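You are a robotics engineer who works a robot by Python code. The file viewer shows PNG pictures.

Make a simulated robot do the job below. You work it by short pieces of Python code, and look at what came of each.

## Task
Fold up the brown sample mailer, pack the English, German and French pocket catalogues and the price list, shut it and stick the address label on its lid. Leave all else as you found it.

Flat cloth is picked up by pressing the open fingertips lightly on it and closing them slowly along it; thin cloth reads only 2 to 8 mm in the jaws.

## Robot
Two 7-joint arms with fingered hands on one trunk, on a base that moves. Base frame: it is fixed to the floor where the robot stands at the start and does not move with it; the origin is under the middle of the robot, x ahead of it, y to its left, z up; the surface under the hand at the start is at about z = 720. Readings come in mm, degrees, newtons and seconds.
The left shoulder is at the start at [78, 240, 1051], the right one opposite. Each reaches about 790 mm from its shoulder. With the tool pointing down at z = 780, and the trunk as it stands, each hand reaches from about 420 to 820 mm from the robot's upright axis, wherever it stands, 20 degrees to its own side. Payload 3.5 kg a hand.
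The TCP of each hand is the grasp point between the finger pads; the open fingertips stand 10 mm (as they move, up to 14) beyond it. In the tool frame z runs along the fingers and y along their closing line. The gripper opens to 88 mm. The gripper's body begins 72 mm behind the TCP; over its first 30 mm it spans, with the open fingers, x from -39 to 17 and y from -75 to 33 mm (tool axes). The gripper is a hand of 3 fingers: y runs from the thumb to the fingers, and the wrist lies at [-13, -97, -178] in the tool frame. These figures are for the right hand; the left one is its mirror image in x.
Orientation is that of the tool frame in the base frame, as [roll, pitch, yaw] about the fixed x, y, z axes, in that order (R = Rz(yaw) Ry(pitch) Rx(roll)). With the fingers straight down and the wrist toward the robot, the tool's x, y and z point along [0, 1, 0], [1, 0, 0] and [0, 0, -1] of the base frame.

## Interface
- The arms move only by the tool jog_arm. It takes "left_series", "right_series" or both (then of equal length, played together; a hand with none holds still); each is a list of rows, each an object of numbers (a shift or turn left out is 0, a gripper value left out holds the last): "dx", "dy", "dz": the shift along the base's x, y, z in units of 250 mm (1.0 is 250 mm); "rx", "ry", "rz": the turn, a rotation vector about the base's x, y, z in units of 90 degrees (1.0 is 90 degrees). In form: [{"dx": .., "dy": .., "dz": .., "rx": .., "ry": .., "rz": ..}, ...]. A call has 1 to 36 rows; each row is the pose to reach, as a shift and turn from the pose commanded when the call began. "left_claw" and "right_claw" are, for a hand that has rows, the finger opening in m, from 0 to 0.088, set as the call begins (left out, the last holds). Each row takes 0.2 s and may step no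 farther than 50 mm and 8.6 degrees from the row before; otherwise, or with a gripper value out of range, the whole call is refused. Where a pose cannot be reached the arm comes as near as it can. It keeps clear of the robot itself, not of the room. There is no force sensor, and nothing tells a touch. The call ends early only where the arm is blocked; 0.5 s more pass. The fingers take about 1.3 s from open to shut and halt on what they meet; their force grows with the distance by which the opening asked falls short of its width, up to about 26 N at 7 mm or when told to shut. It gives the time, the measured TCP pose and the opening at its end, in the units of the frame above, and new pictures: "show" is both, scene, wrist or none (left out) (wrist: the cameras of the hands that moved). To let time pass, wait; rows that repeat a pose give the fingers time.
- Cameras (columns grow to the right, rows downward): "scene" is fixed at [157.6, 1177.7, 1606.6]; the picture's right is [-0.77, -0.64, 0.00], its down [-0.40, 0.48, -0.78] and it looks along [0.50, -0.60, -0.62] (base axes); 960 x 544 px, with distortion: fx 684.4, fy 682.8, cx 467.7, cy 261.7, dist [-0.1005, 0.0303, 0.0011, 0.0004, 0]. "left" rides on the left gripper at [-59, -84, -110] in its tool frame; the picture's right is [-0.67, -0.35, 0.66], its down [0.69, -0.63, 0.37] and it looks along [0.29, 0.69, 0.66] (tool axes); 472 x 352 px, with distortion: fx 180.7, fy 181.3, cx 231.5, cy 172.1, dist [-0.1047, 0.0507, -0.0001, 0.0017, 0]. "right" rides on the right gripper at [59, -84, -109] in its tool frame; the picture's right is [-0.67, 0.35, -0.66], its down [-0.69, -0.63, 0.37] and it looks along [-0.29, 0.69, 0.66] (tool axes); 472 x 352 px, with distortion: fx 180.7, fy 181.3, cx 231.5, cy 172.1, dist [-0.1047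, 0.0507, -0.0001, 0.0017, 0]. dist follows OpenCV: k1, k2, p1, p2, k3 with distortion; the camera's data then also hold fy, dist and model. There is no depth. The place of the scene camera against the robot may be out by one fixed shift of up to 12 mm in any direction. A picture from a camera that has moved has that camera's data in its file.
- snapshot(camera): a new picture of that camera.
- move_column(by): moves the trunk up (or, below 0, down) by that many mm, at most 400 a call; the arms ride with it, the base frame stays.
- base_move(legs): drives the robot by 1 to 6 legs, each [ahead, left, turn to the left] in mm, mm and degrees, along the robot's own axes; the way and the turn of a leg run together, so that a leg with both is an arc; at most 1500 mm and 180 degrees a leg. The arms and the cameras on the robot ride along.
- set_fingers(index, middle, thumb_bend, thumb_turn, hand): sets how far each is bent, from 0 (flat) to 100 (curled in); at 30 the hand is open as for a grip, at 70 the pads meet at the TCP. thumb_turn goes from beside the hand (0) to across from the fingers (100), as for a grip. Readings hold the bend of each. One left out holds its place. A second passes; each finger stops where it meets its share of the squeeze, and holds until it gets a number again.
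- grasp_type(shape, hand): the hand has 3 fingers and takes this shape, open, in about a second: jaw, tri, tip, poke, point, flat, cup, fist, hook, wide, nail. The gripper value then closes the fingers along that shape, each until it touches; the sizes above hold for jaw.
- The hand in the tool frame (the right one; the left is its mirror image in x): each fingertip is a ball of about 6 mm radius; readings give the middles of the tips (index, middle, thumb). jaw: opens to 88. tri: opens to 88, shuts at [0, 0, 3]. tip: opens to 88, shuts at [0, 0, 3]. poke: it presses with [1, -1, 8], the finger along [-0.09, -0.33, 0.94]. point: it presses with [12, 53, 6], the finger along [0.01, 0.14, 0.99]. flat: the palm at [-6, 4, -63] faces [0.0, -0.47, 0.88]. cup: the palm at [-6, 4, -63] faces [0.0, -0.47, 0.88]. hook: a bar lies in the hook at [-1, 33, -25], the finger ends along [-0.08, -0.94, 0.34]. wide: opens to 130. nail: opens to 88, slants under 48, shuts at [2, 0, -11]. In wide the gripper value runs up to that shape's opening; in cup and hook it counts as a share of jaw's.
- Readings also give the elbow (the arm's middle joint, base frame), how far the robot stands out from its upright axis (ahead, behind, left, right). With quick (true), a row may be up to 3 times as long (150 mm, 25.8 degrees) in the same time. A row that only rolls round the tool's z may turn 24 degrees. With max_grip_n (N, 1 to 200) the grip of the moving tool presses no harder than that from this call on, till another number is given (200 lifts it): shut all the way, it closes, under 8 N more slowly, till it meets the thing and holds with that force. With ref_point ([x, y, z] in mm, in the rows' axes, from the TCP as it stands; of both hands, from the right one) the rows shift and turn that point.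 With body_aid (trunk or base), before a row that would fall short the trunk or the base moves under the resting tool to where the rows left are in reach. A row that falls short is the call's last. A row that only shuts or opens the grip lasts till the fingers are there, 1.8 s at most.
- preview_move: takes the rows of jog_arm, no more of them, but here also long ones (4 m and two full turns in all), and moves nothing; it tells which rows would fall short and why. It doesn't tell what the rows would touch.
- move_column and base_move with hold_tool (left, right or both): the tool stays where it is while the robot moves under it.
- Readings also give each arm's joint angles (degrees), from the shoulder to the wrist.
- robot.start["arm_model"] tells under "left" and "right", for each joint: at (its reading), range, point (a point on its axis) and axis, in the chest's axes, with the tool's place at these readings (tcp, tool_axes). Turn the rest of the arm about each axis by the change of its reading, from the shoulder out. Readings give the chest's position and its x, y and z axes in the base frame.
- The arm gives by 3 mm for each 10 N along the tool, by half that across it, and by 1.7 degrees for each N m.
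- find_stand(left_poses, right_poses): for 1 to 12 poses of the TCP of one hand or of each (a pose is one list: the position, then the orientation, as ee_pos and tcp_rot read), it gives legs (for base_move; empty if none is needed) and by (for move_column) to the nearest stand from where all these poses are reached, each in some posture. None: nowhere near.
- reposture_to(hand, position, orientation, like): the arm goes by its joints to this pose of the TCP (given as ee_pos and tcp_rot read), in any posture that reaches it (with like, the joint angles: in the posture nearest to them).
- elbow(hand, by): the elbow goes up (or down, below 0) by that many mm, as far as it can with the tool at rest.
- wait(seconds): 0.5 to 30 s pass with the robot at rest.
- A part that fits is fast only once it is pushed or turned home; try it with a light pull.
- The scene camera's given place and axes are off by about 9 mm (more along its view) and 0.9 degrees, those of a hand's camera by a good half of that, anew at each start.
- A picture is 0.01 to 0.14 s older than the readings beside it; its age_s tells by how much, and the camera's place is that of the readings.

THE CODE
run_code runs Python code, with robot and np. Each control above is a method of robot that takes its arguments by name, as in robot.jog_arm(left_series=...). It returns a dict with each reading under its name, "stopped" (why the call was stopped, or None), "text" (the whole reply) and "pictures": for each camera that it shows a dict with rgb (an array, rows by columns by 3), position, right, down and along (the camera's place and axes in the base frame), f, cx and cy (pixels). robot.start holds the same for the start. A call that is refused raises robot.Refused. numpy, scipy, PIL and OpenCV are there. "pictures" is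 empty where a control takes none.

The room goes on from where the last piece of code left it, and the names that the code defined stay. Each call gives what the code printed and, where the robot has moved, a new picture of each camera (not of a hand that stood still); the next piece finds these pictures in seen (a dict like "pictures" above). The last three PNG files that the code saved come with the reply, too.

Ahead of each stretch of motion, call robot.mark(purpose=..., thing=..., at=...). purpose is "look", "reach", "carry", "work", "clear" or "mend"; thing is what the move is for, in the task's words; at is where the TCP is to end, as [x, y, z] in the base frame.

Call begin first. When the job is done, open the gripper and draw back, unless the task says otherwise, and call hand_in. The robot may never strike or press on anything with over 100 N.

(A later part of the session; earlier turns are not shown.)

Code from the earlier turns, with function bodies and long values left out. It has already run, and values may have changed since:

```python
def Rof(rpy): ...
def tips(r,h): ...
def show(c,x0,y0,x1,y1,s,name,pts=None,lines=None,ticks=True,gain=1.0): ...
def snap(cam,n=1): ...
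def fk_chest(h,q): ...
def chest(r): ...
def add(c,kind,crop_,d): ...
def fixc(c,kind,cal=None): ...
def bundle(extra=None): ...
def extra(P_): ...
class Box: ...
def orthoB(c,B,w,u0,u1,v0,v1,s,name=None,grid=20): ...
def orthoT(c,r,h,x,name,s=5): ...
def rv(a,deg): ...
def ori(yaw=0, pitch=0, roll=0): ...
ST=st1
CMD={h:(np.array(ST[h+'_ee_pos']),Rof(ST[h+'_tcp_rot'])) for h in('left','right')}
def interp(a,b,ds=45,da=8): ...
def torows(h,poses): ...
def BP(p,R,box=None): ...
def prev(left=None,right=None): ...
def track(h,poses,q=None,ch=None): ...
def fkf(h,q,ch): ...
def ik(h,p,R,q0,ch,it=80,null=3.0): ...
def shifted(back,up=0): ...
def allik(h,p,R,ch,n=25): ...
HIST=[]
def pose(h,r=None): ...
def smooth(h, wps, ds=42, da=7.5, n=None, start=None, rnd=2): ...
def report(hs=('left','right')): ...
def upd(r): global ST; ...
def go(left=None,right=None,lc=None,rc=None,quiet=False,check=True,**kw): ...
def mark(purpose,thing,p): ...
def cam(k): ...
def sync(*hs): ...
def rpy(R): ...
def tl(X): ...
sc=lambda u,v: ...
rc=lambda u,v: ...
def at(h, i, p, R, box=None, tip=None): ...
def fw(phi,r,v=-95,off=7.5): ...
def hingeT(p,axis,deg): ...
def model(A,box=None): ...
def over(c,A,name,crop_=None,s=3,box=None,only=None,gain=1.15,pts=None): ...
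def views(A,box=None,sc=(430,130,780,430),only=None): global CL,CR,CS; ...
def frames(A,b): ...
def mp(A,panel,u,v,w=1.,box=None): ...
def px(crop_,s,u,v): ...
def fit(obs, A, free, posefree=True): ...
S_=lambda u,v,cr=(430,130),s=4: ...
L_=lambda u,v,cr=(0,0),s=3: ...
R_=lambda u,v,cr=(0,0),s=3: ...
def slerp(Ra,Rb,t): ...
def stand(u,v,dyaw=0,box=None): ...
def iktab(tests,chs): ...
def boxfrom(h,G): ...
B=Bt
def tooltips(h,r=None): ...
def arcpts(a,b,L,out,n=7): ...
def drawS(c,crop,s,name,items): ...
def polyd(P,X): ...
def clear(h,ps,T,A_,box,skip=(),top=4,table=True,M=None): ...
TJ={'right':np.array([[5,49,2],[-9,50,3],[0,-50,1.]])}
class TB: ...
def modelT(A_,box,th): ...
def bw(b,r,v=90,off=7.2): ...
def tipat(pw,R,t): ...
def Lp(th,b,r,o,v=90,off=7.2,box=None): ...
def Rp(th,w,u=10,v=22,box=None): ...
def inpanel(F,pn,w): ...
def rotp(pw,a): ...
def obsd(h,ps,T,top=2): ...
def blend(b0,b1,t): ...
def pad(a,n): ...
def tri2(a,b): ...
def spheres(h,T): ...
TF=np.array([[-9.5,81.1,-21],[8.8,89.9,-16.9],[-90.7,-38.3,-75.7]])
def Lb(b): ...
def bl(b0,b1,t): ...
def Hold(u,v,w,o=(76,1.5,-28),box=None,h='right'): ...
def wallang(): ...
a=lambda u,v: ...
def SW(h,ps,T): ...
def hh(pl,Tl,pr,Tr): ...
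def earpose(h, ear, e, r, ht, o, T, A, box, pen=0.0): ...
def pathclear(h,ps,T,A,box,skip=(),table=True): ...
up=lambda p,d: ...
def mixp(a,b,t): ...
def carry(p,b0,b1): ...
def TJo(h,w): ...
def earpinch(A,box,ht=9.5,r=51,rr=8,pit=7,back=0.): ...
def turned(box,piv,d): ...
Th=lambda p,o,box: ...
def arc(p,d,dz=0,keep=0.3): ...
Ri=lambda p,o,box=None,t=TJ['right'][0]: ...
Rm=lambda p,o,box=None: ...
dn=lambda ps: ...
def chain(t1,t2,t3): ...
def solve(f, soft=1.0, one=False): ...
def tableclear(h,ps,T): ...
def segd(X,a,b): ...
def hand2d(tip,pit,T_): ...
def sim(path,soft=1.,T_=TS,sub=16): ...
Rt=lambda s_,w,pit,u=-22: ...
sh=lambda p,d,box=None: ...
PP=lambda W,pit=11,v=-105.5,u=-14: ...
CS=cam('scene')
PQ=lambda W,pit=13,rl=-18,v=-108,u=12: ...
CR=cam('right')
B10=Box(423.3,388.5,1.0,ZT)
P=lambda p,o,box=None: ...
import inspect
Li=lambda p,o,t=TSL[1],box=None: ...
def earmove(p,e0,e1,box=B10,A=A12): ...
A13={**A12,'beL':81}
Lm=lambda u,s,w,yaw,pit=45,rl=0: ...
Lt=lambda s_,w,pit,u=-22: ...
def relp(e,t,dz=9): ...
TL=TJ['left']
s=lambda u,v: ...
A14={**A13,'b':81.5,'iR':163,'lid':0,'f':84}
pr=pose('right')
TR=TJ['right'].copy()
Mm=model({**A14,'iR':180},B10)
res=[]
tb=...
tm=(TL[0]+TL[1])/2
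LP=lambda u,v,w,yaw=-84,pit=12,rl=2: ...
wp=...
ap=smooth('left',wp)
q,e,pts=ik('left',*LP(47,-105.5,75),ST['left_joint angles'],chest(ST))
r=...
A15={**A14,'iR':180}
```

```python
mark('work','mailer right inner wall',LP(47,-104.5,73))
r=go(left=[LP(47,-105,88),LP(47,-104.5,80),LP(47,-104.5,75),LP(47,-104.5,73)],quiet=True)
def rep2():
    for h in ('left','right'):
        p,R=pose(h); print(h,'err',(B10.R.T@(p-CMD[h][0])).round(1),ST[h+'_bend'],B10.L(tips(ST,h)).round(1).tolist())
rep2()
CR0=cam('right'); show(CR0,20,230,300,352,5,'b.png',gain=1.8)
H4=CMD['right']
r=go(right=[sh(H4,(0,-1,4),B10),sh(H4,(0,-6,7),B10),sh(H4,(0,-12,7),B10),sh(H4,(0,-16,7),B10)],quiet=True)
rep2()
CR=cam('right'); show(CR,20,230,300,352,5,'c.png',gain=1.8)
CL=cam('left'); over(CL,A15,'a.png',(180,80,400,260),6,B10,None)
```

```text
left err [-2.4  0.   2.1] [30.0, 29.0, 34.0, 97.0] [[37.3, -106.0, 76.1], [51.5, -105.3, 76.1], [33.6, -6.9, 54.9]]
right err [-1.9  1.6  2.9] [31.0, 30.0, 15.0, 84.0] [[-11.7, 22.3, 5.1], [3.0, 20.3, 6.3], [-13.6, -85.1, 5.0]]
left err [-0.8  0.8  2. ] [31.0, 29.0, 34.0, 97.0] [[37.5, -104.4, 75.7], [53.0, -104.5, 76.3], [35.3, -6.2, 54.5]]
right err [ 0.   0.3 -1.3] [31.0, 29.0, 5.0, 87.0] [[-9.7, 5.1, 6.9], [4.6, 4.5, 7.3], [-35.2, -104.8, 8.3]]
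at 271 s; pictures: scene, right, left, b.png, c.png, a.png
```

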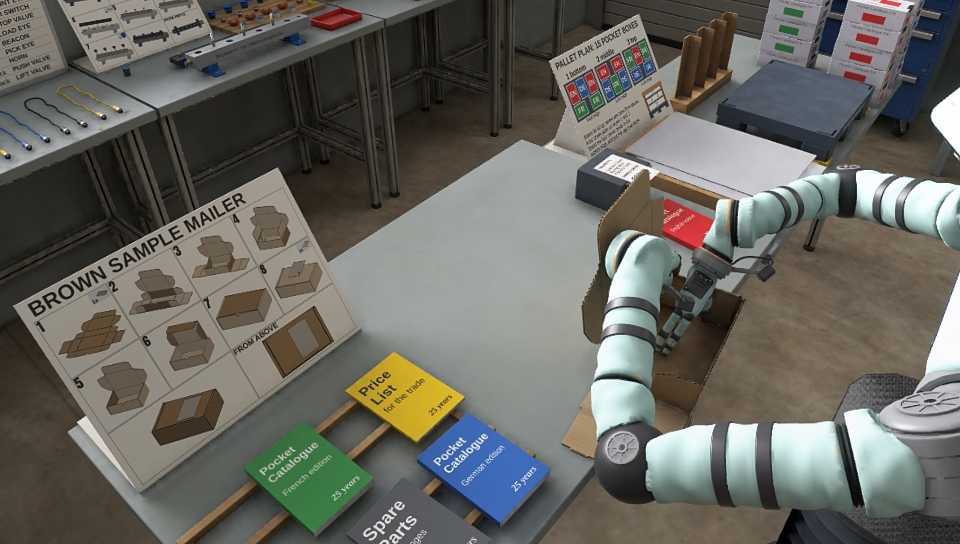

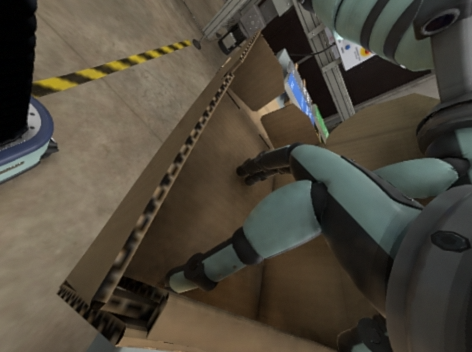

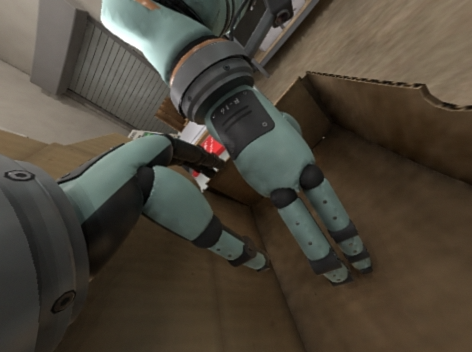

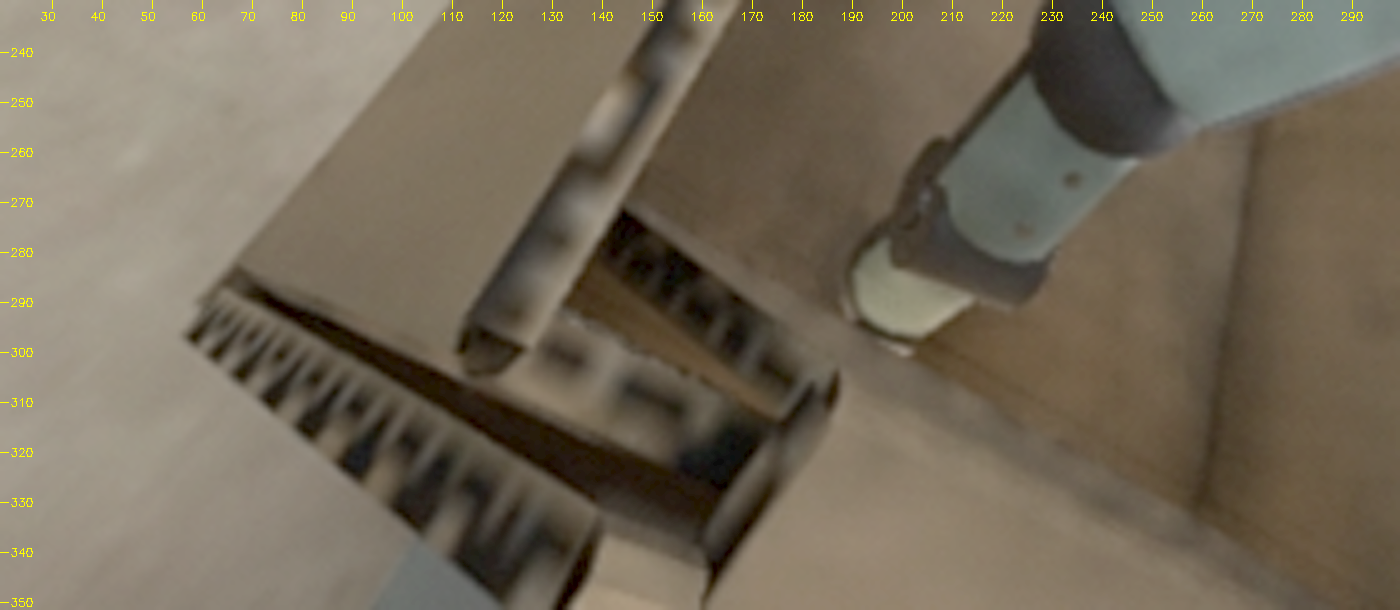

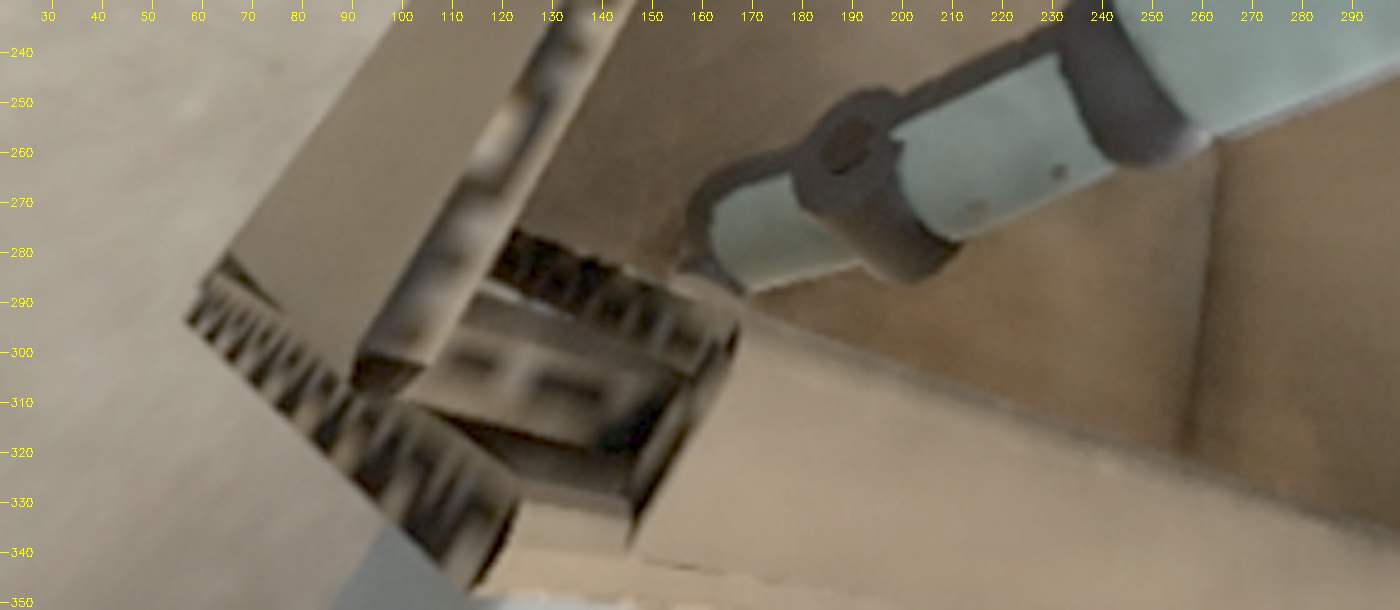

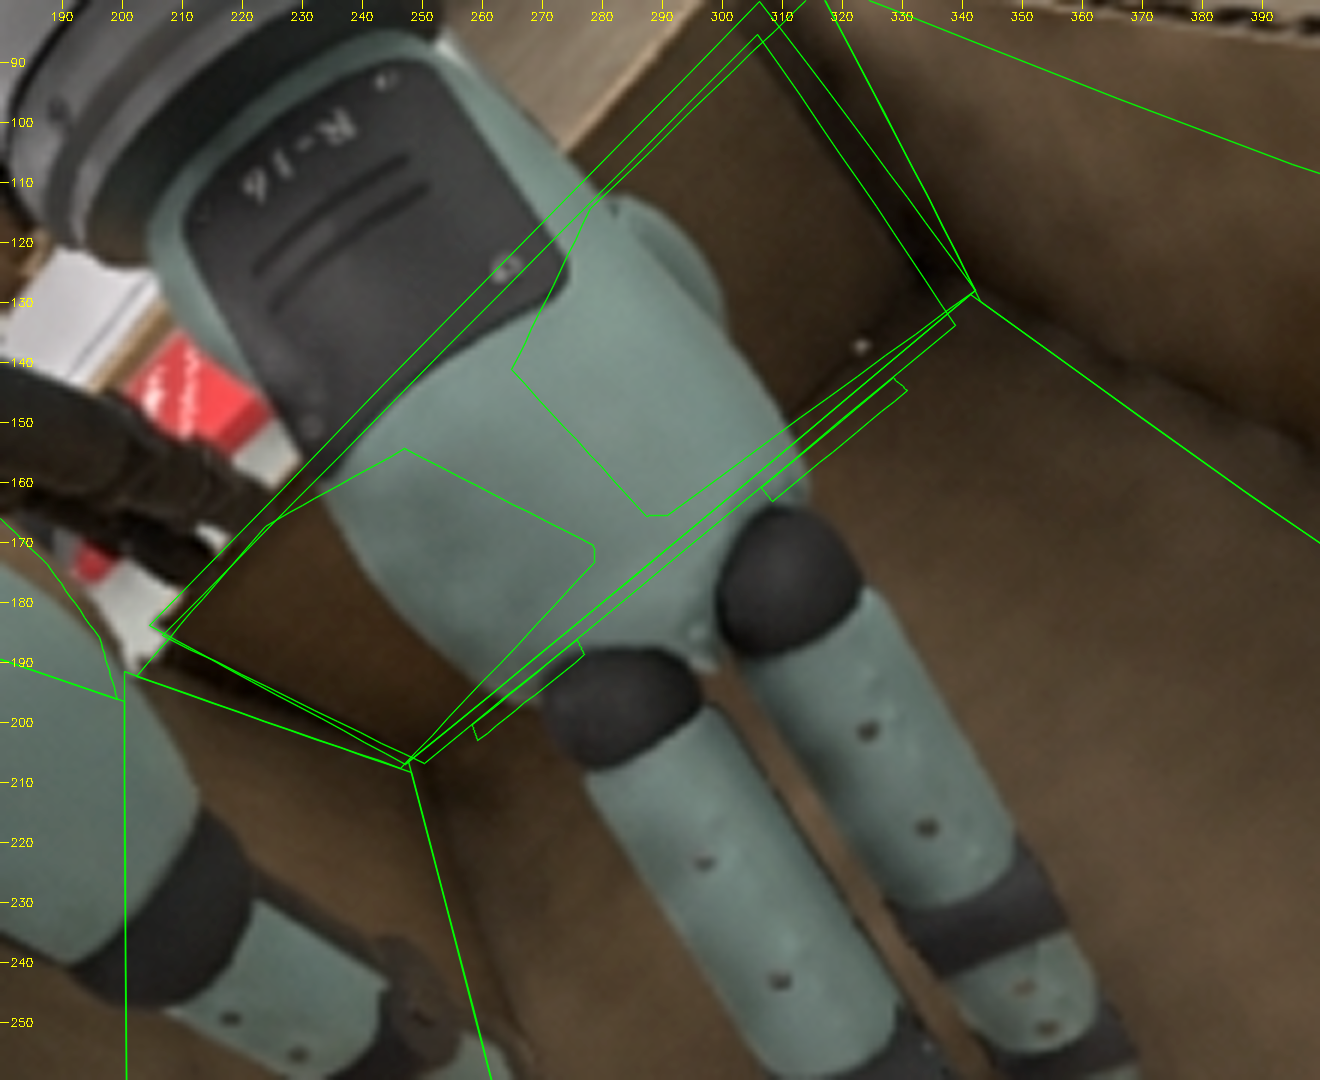

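```python
CRa=CR
mark('work','mailer right inner wall',LP(47,-104.5,64))
r=go(left=[LP(47,-104.5,70),LP(47,-104.5,67),LP(47,-104.5,64)],quiet=True)
rep2(); print(r['text'][:120])
CR=cam('right'); show(CR,40,250,220,352,8,'c.png',gain=1.8); show(CRa,40,250,220,352,8,'b.png',gain=1.8)
CL=cam('left'); show(CL,180,60,360,230,7,'a.png',gain=2.0)
```

```text
left err [-1.  -0.3  7.3] [31.0, 28.0, 35.0, 97.0] [[37.4, -105.2, 73.4], [54.4, -107.8, 74.7], [35.0, -7.7, 49.5]]
right err [-0.5  0.4 -1.2] [31.0, 29.0, 0.0, 91.0] [[-10.2, 5.2, 6.9], [4.1, 4.6, 7.4], [-24.3, -110.1, 10.4]]
t: 272.7
left_ee_pos: [463.4, 332.9, 846.4]
left_tcp_rot: [165.6, -2.6, 7.2]
left_gripper_width: 80.9
left_shape: jaw
le
at 274 s; pictures: scene, right, c.png, b.png, a.png
```

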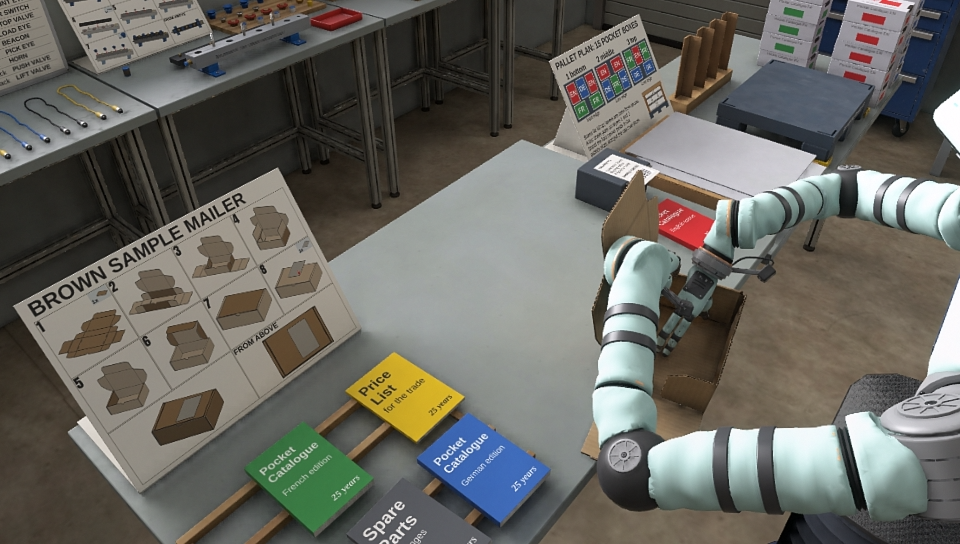

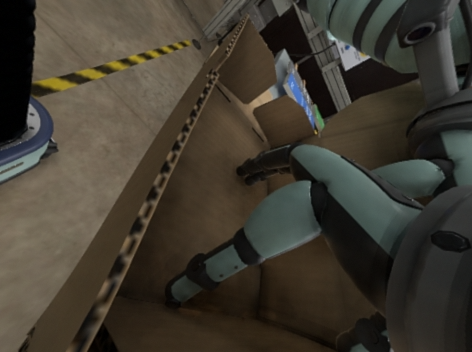

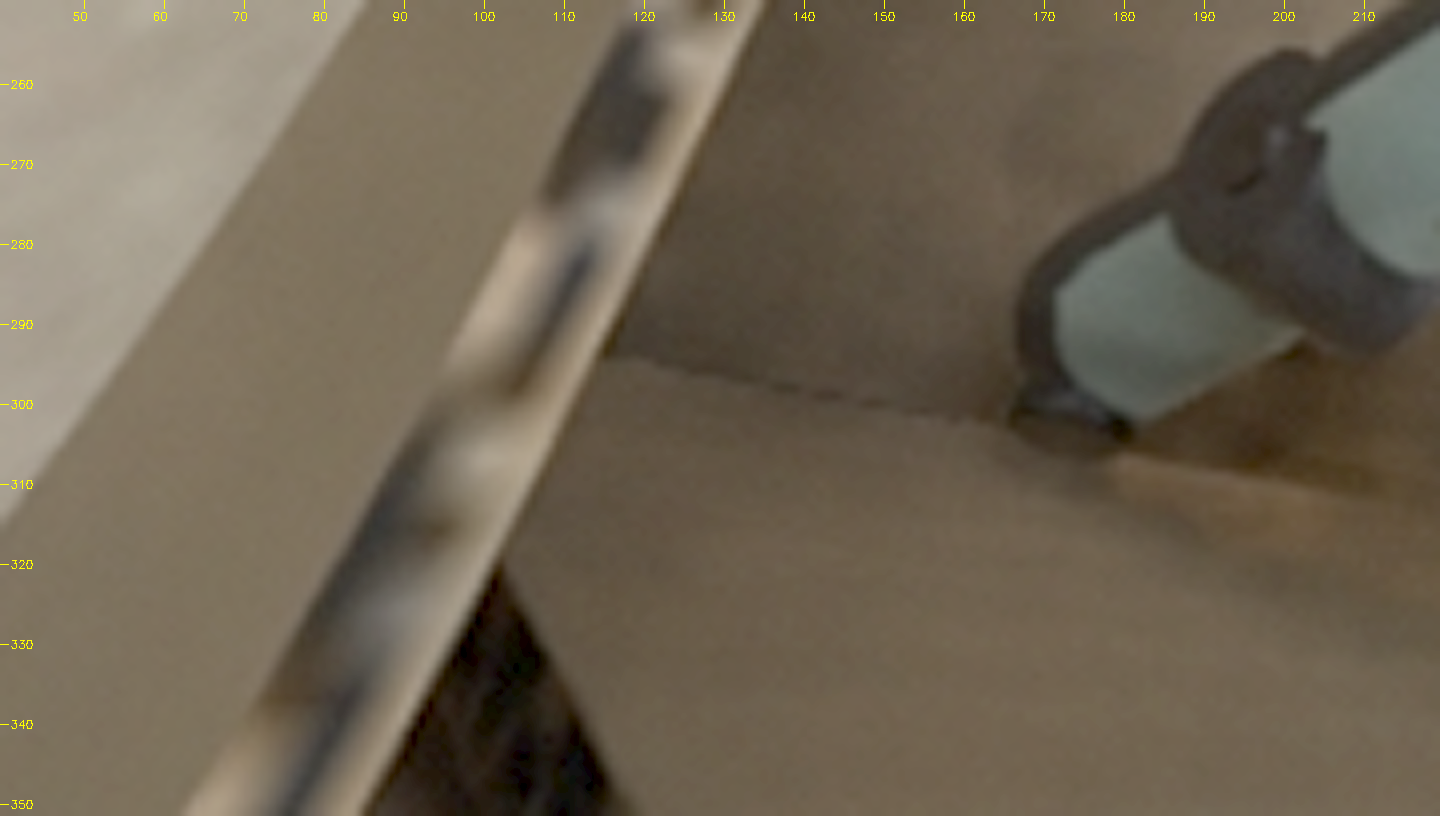

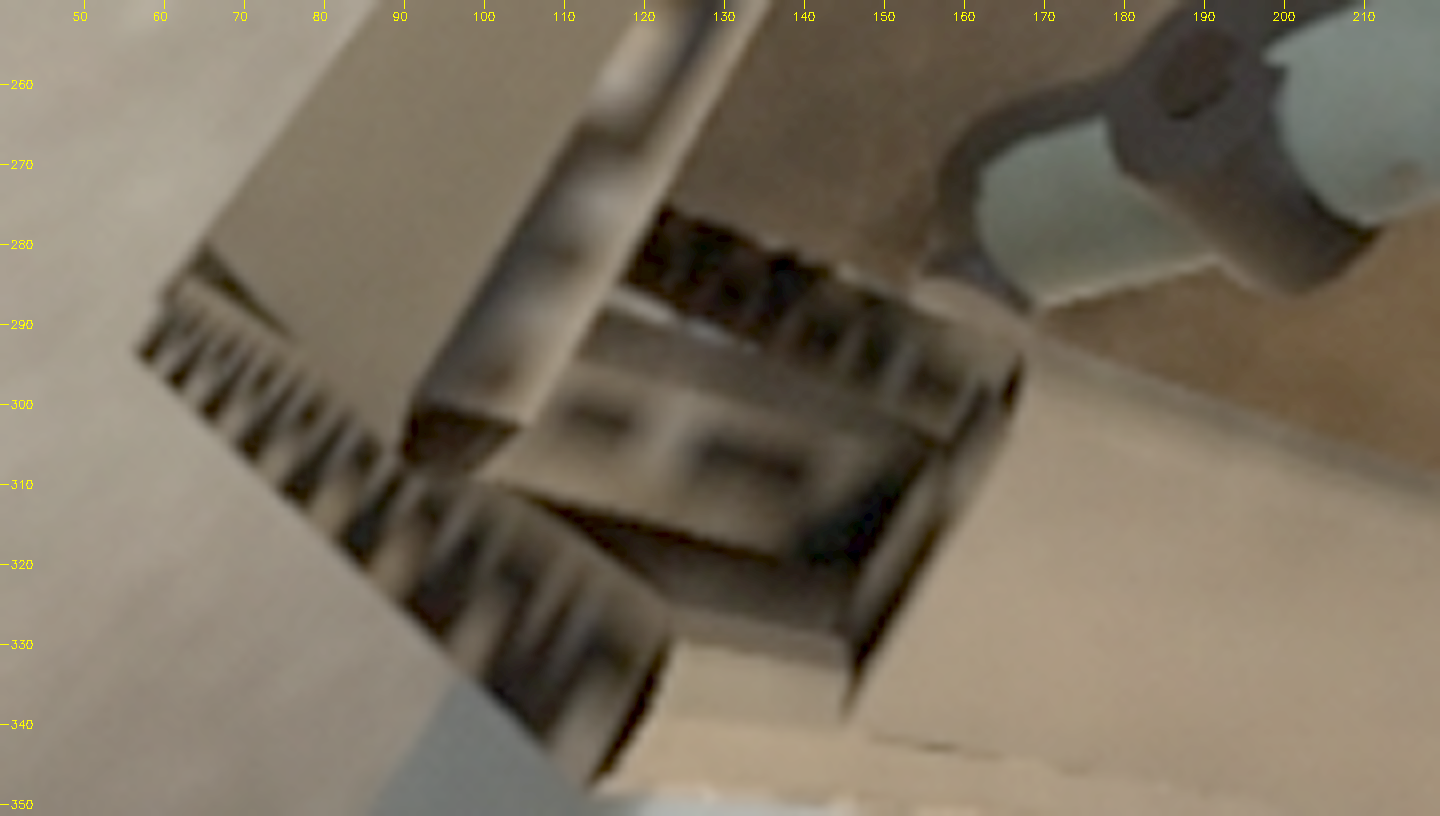

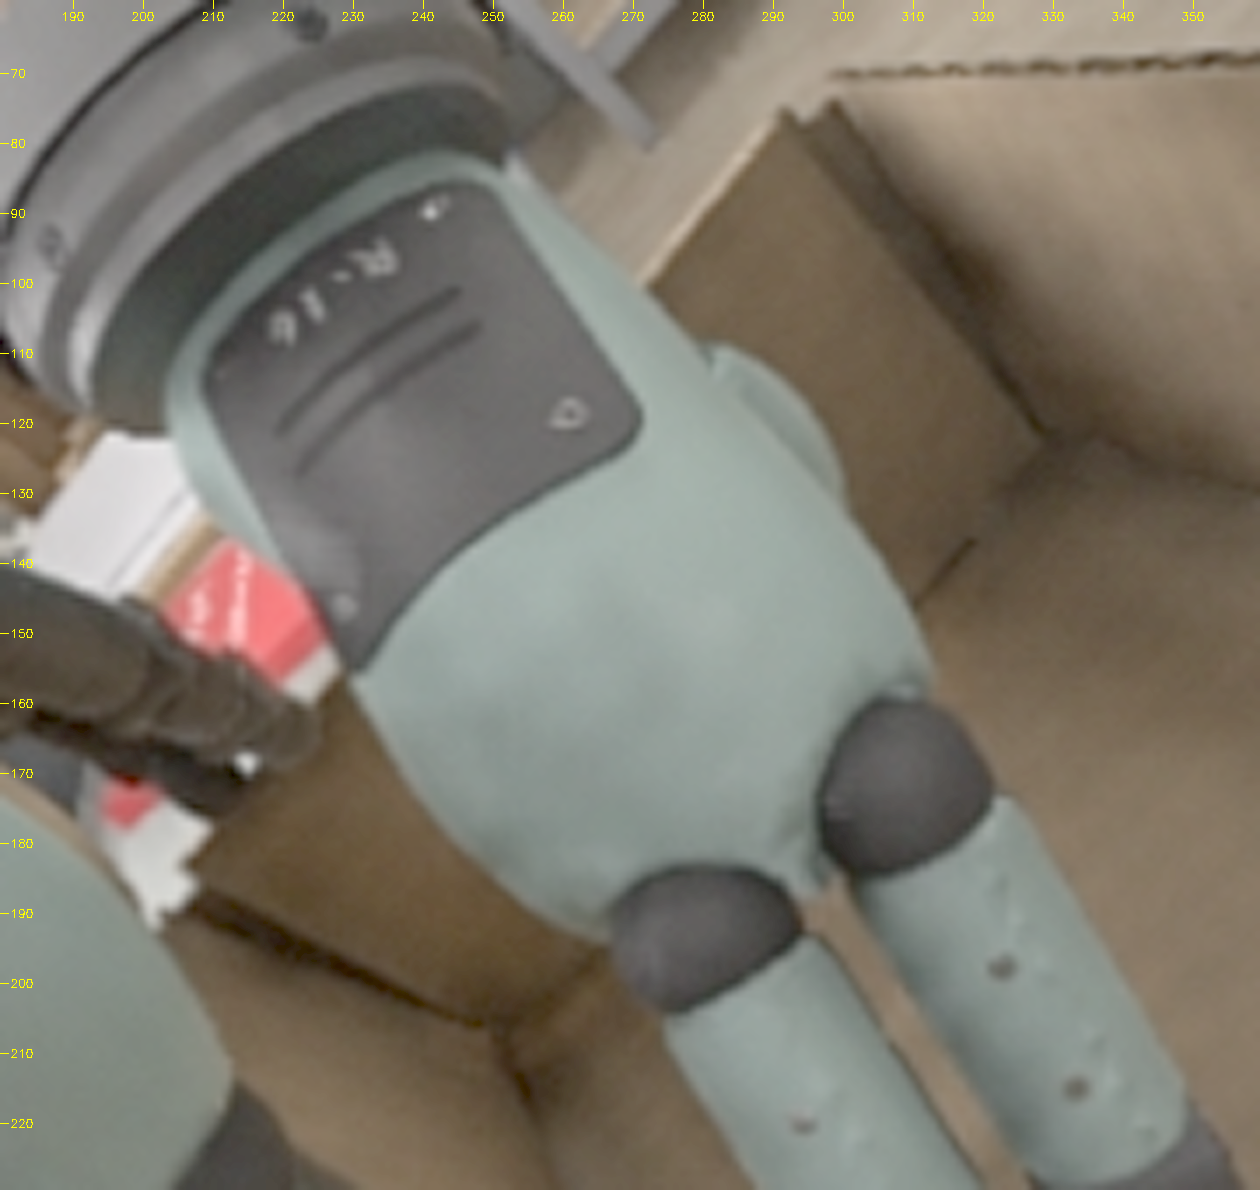

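```python
Bt=turned(B10,B10.W((45,-105,0)),17) if True else None
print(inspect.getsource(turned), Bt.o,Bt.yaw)
views(A15,Bt,sc=(540,150,800,480))
```

```text
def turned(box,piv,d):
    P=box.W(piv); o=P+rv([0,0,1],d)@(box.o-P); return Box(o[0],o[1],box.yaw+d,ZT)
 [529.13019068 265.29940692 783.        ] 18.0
at 277 s; pictures: a.png, b.png, c.png
```

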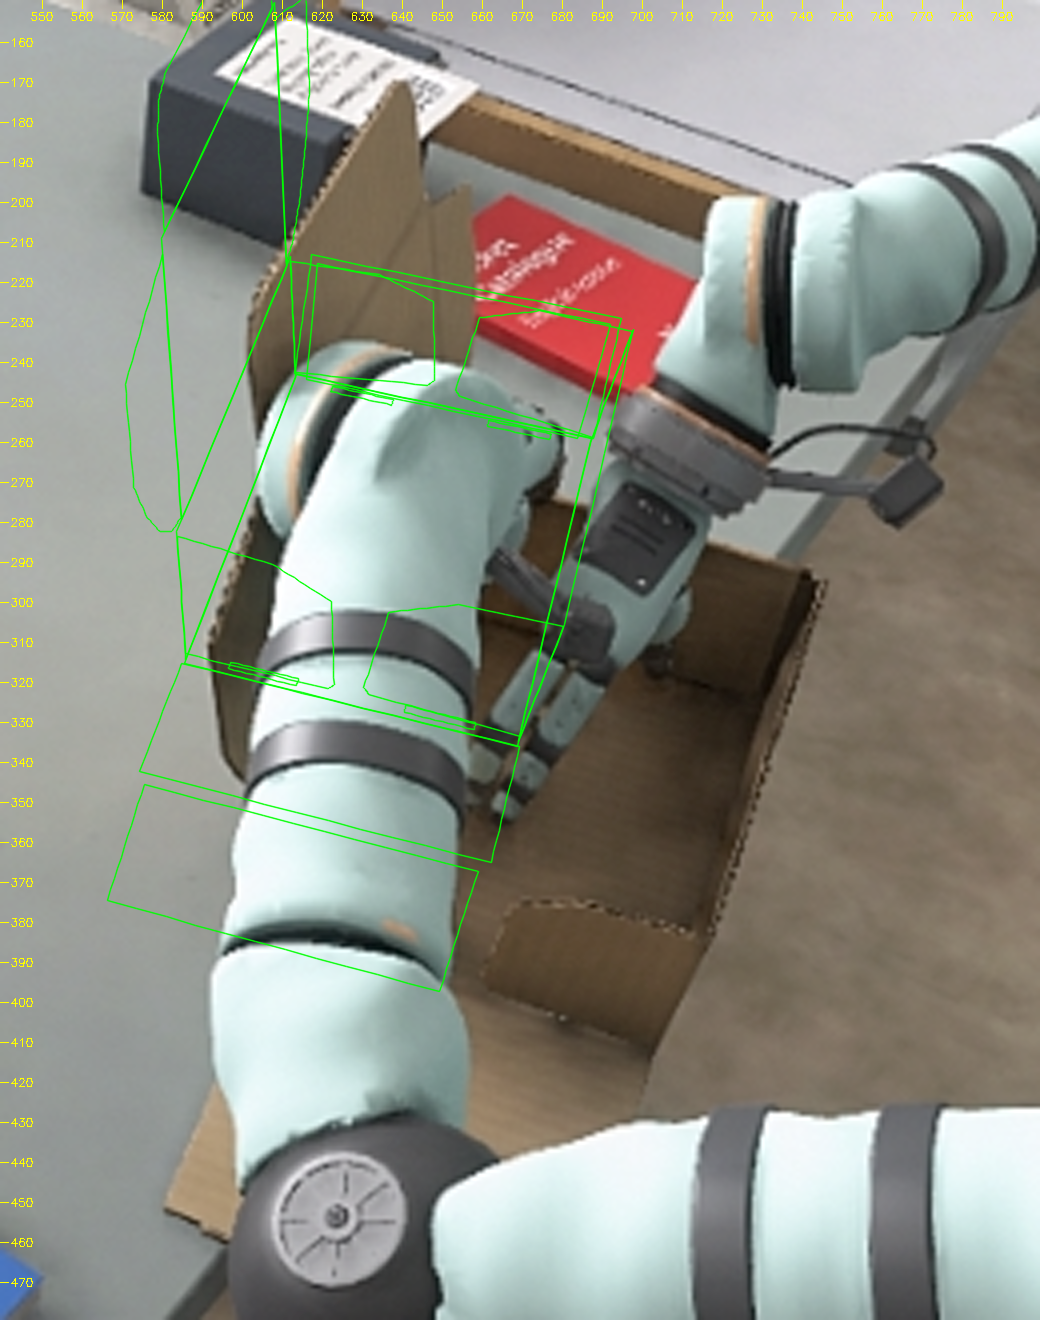

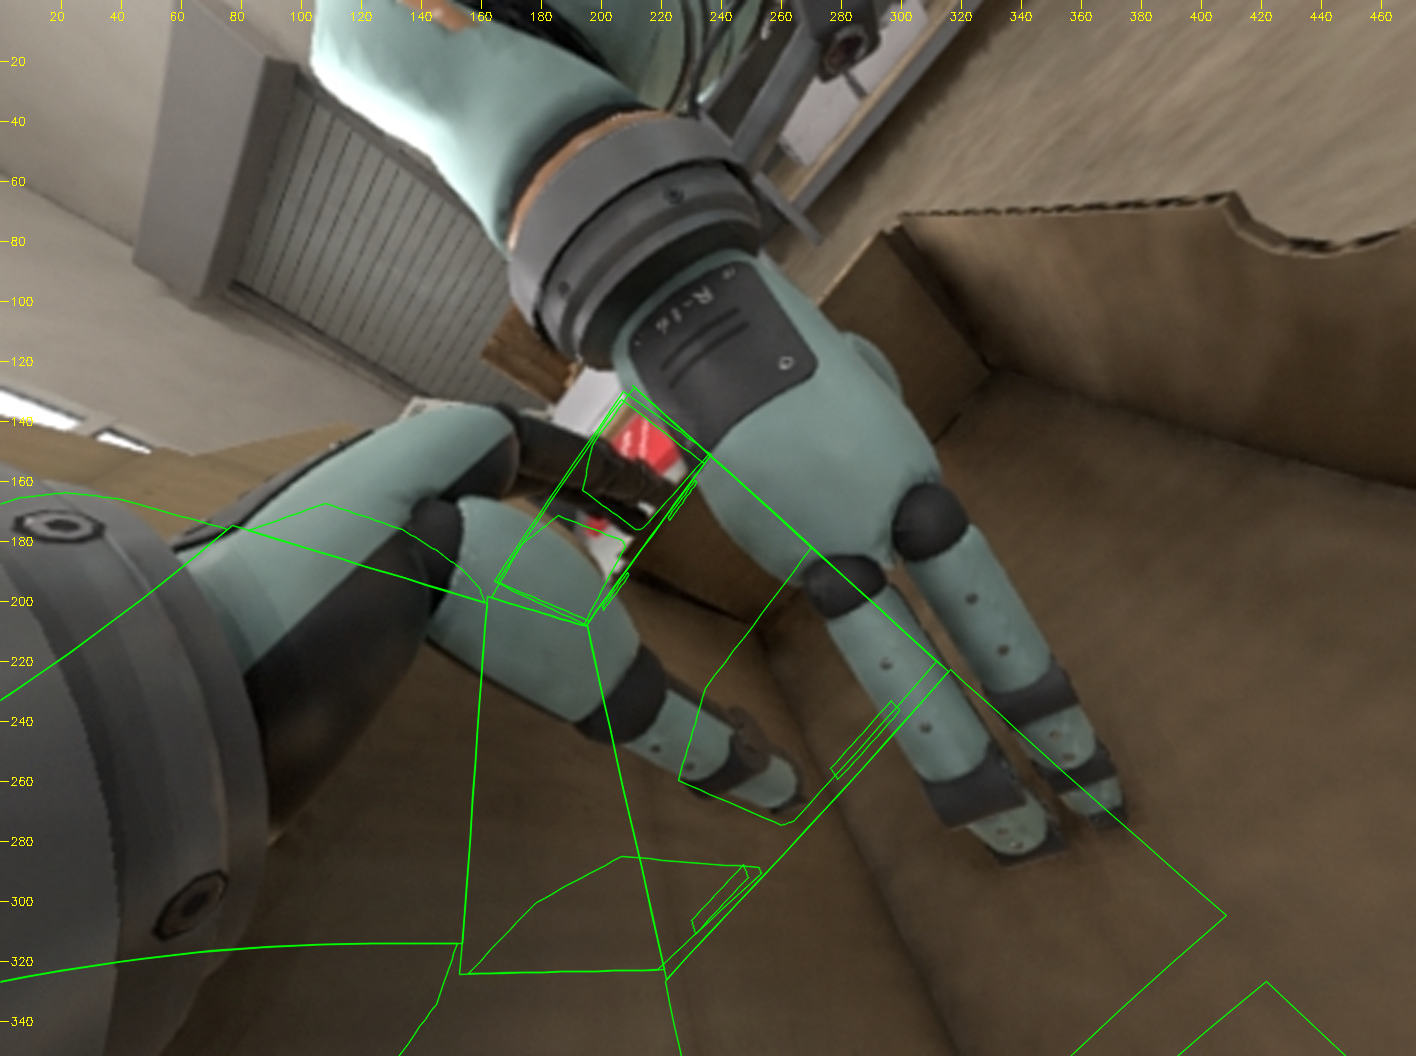

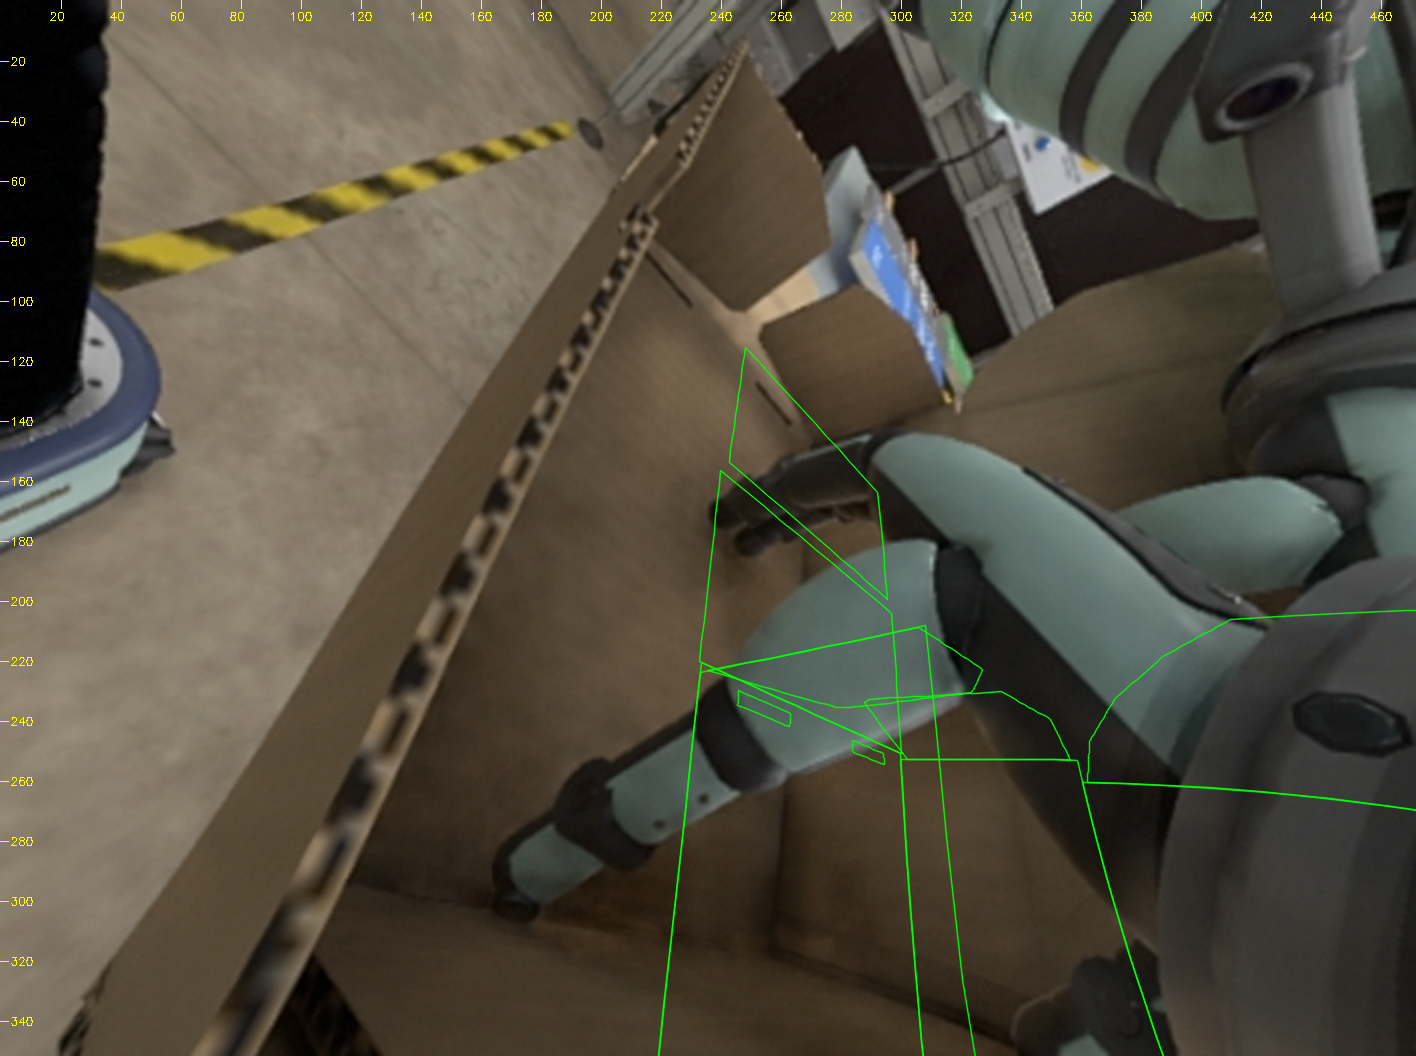

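```python
S_=lambda u,v,cr=(540,150),s=4:(CS,px(cr,s,u,v))
obs=[(*S_(165,1208),'iL',(65,252.5)),(*S_(653,1057),'base',(-71,110)),(*S_(710,935),'f',(-139.5,107)),(*S_(822,583),'f',(-139.5,-107)),(*S_(403,80),'tuck',(338,-82)),(*S_(468,185),'lfR',(251,-159)),
 (*R_(690,305),'base',(-23,104)),(*R_(757,382),'base',(23,104)),(*R_(792,423),'base',(52.5,104)),(*R_(743,45),'f',(-139.5,107)),(*L_(900,216),'f',(-139.5,-107))]
Bsave=B; 
A16,B11=fit(obs,A15,['f','b','lid'])
for c,n,cr,sc in ((CS,'a.png',(540,150,800,480),4),(CL,'b.png',(170,50,400,240),6),(CR,'c.png',None,3)): over(c,A16,n,cr,sc,B11,None)
for h in('left','right'): print(B11.L(tips(ST,h)).round(1).tolist())
print(clear('left',pose('left'),TL,A16,B11,top=5))
```

```text
shift [-30.4   4.9  11.6] pose [402.6 371.9 783. ] 11.6 {'f': np.float64(85.1), 'b': np.float64(78.2), 'lid': np.float64(0.7)} res [1.3 0.7 0.5 1.9 0.6 1.2 2.1 1.6 2.  4.5 0.8]
[[41.1, -98.2, 73.4], [57.2, -103.9, 74.7], [56.6, -1.9, 49.5]]
[[14.6, 19.1, 6.9], [28.5, 15.9, 7.4], [-20.6, -91.6, 10.4]]
[(-2.3, 'lid', 'wrist'), (-2.3, 'tuck', 'wrist'), (-1.6, 'iR', 'mid7'), (-0.1, 'lfL', 'wrist'), (0.6, 'beR', 'mid7')]
at 277 s; pictures: a.png, b.png, c.png
```

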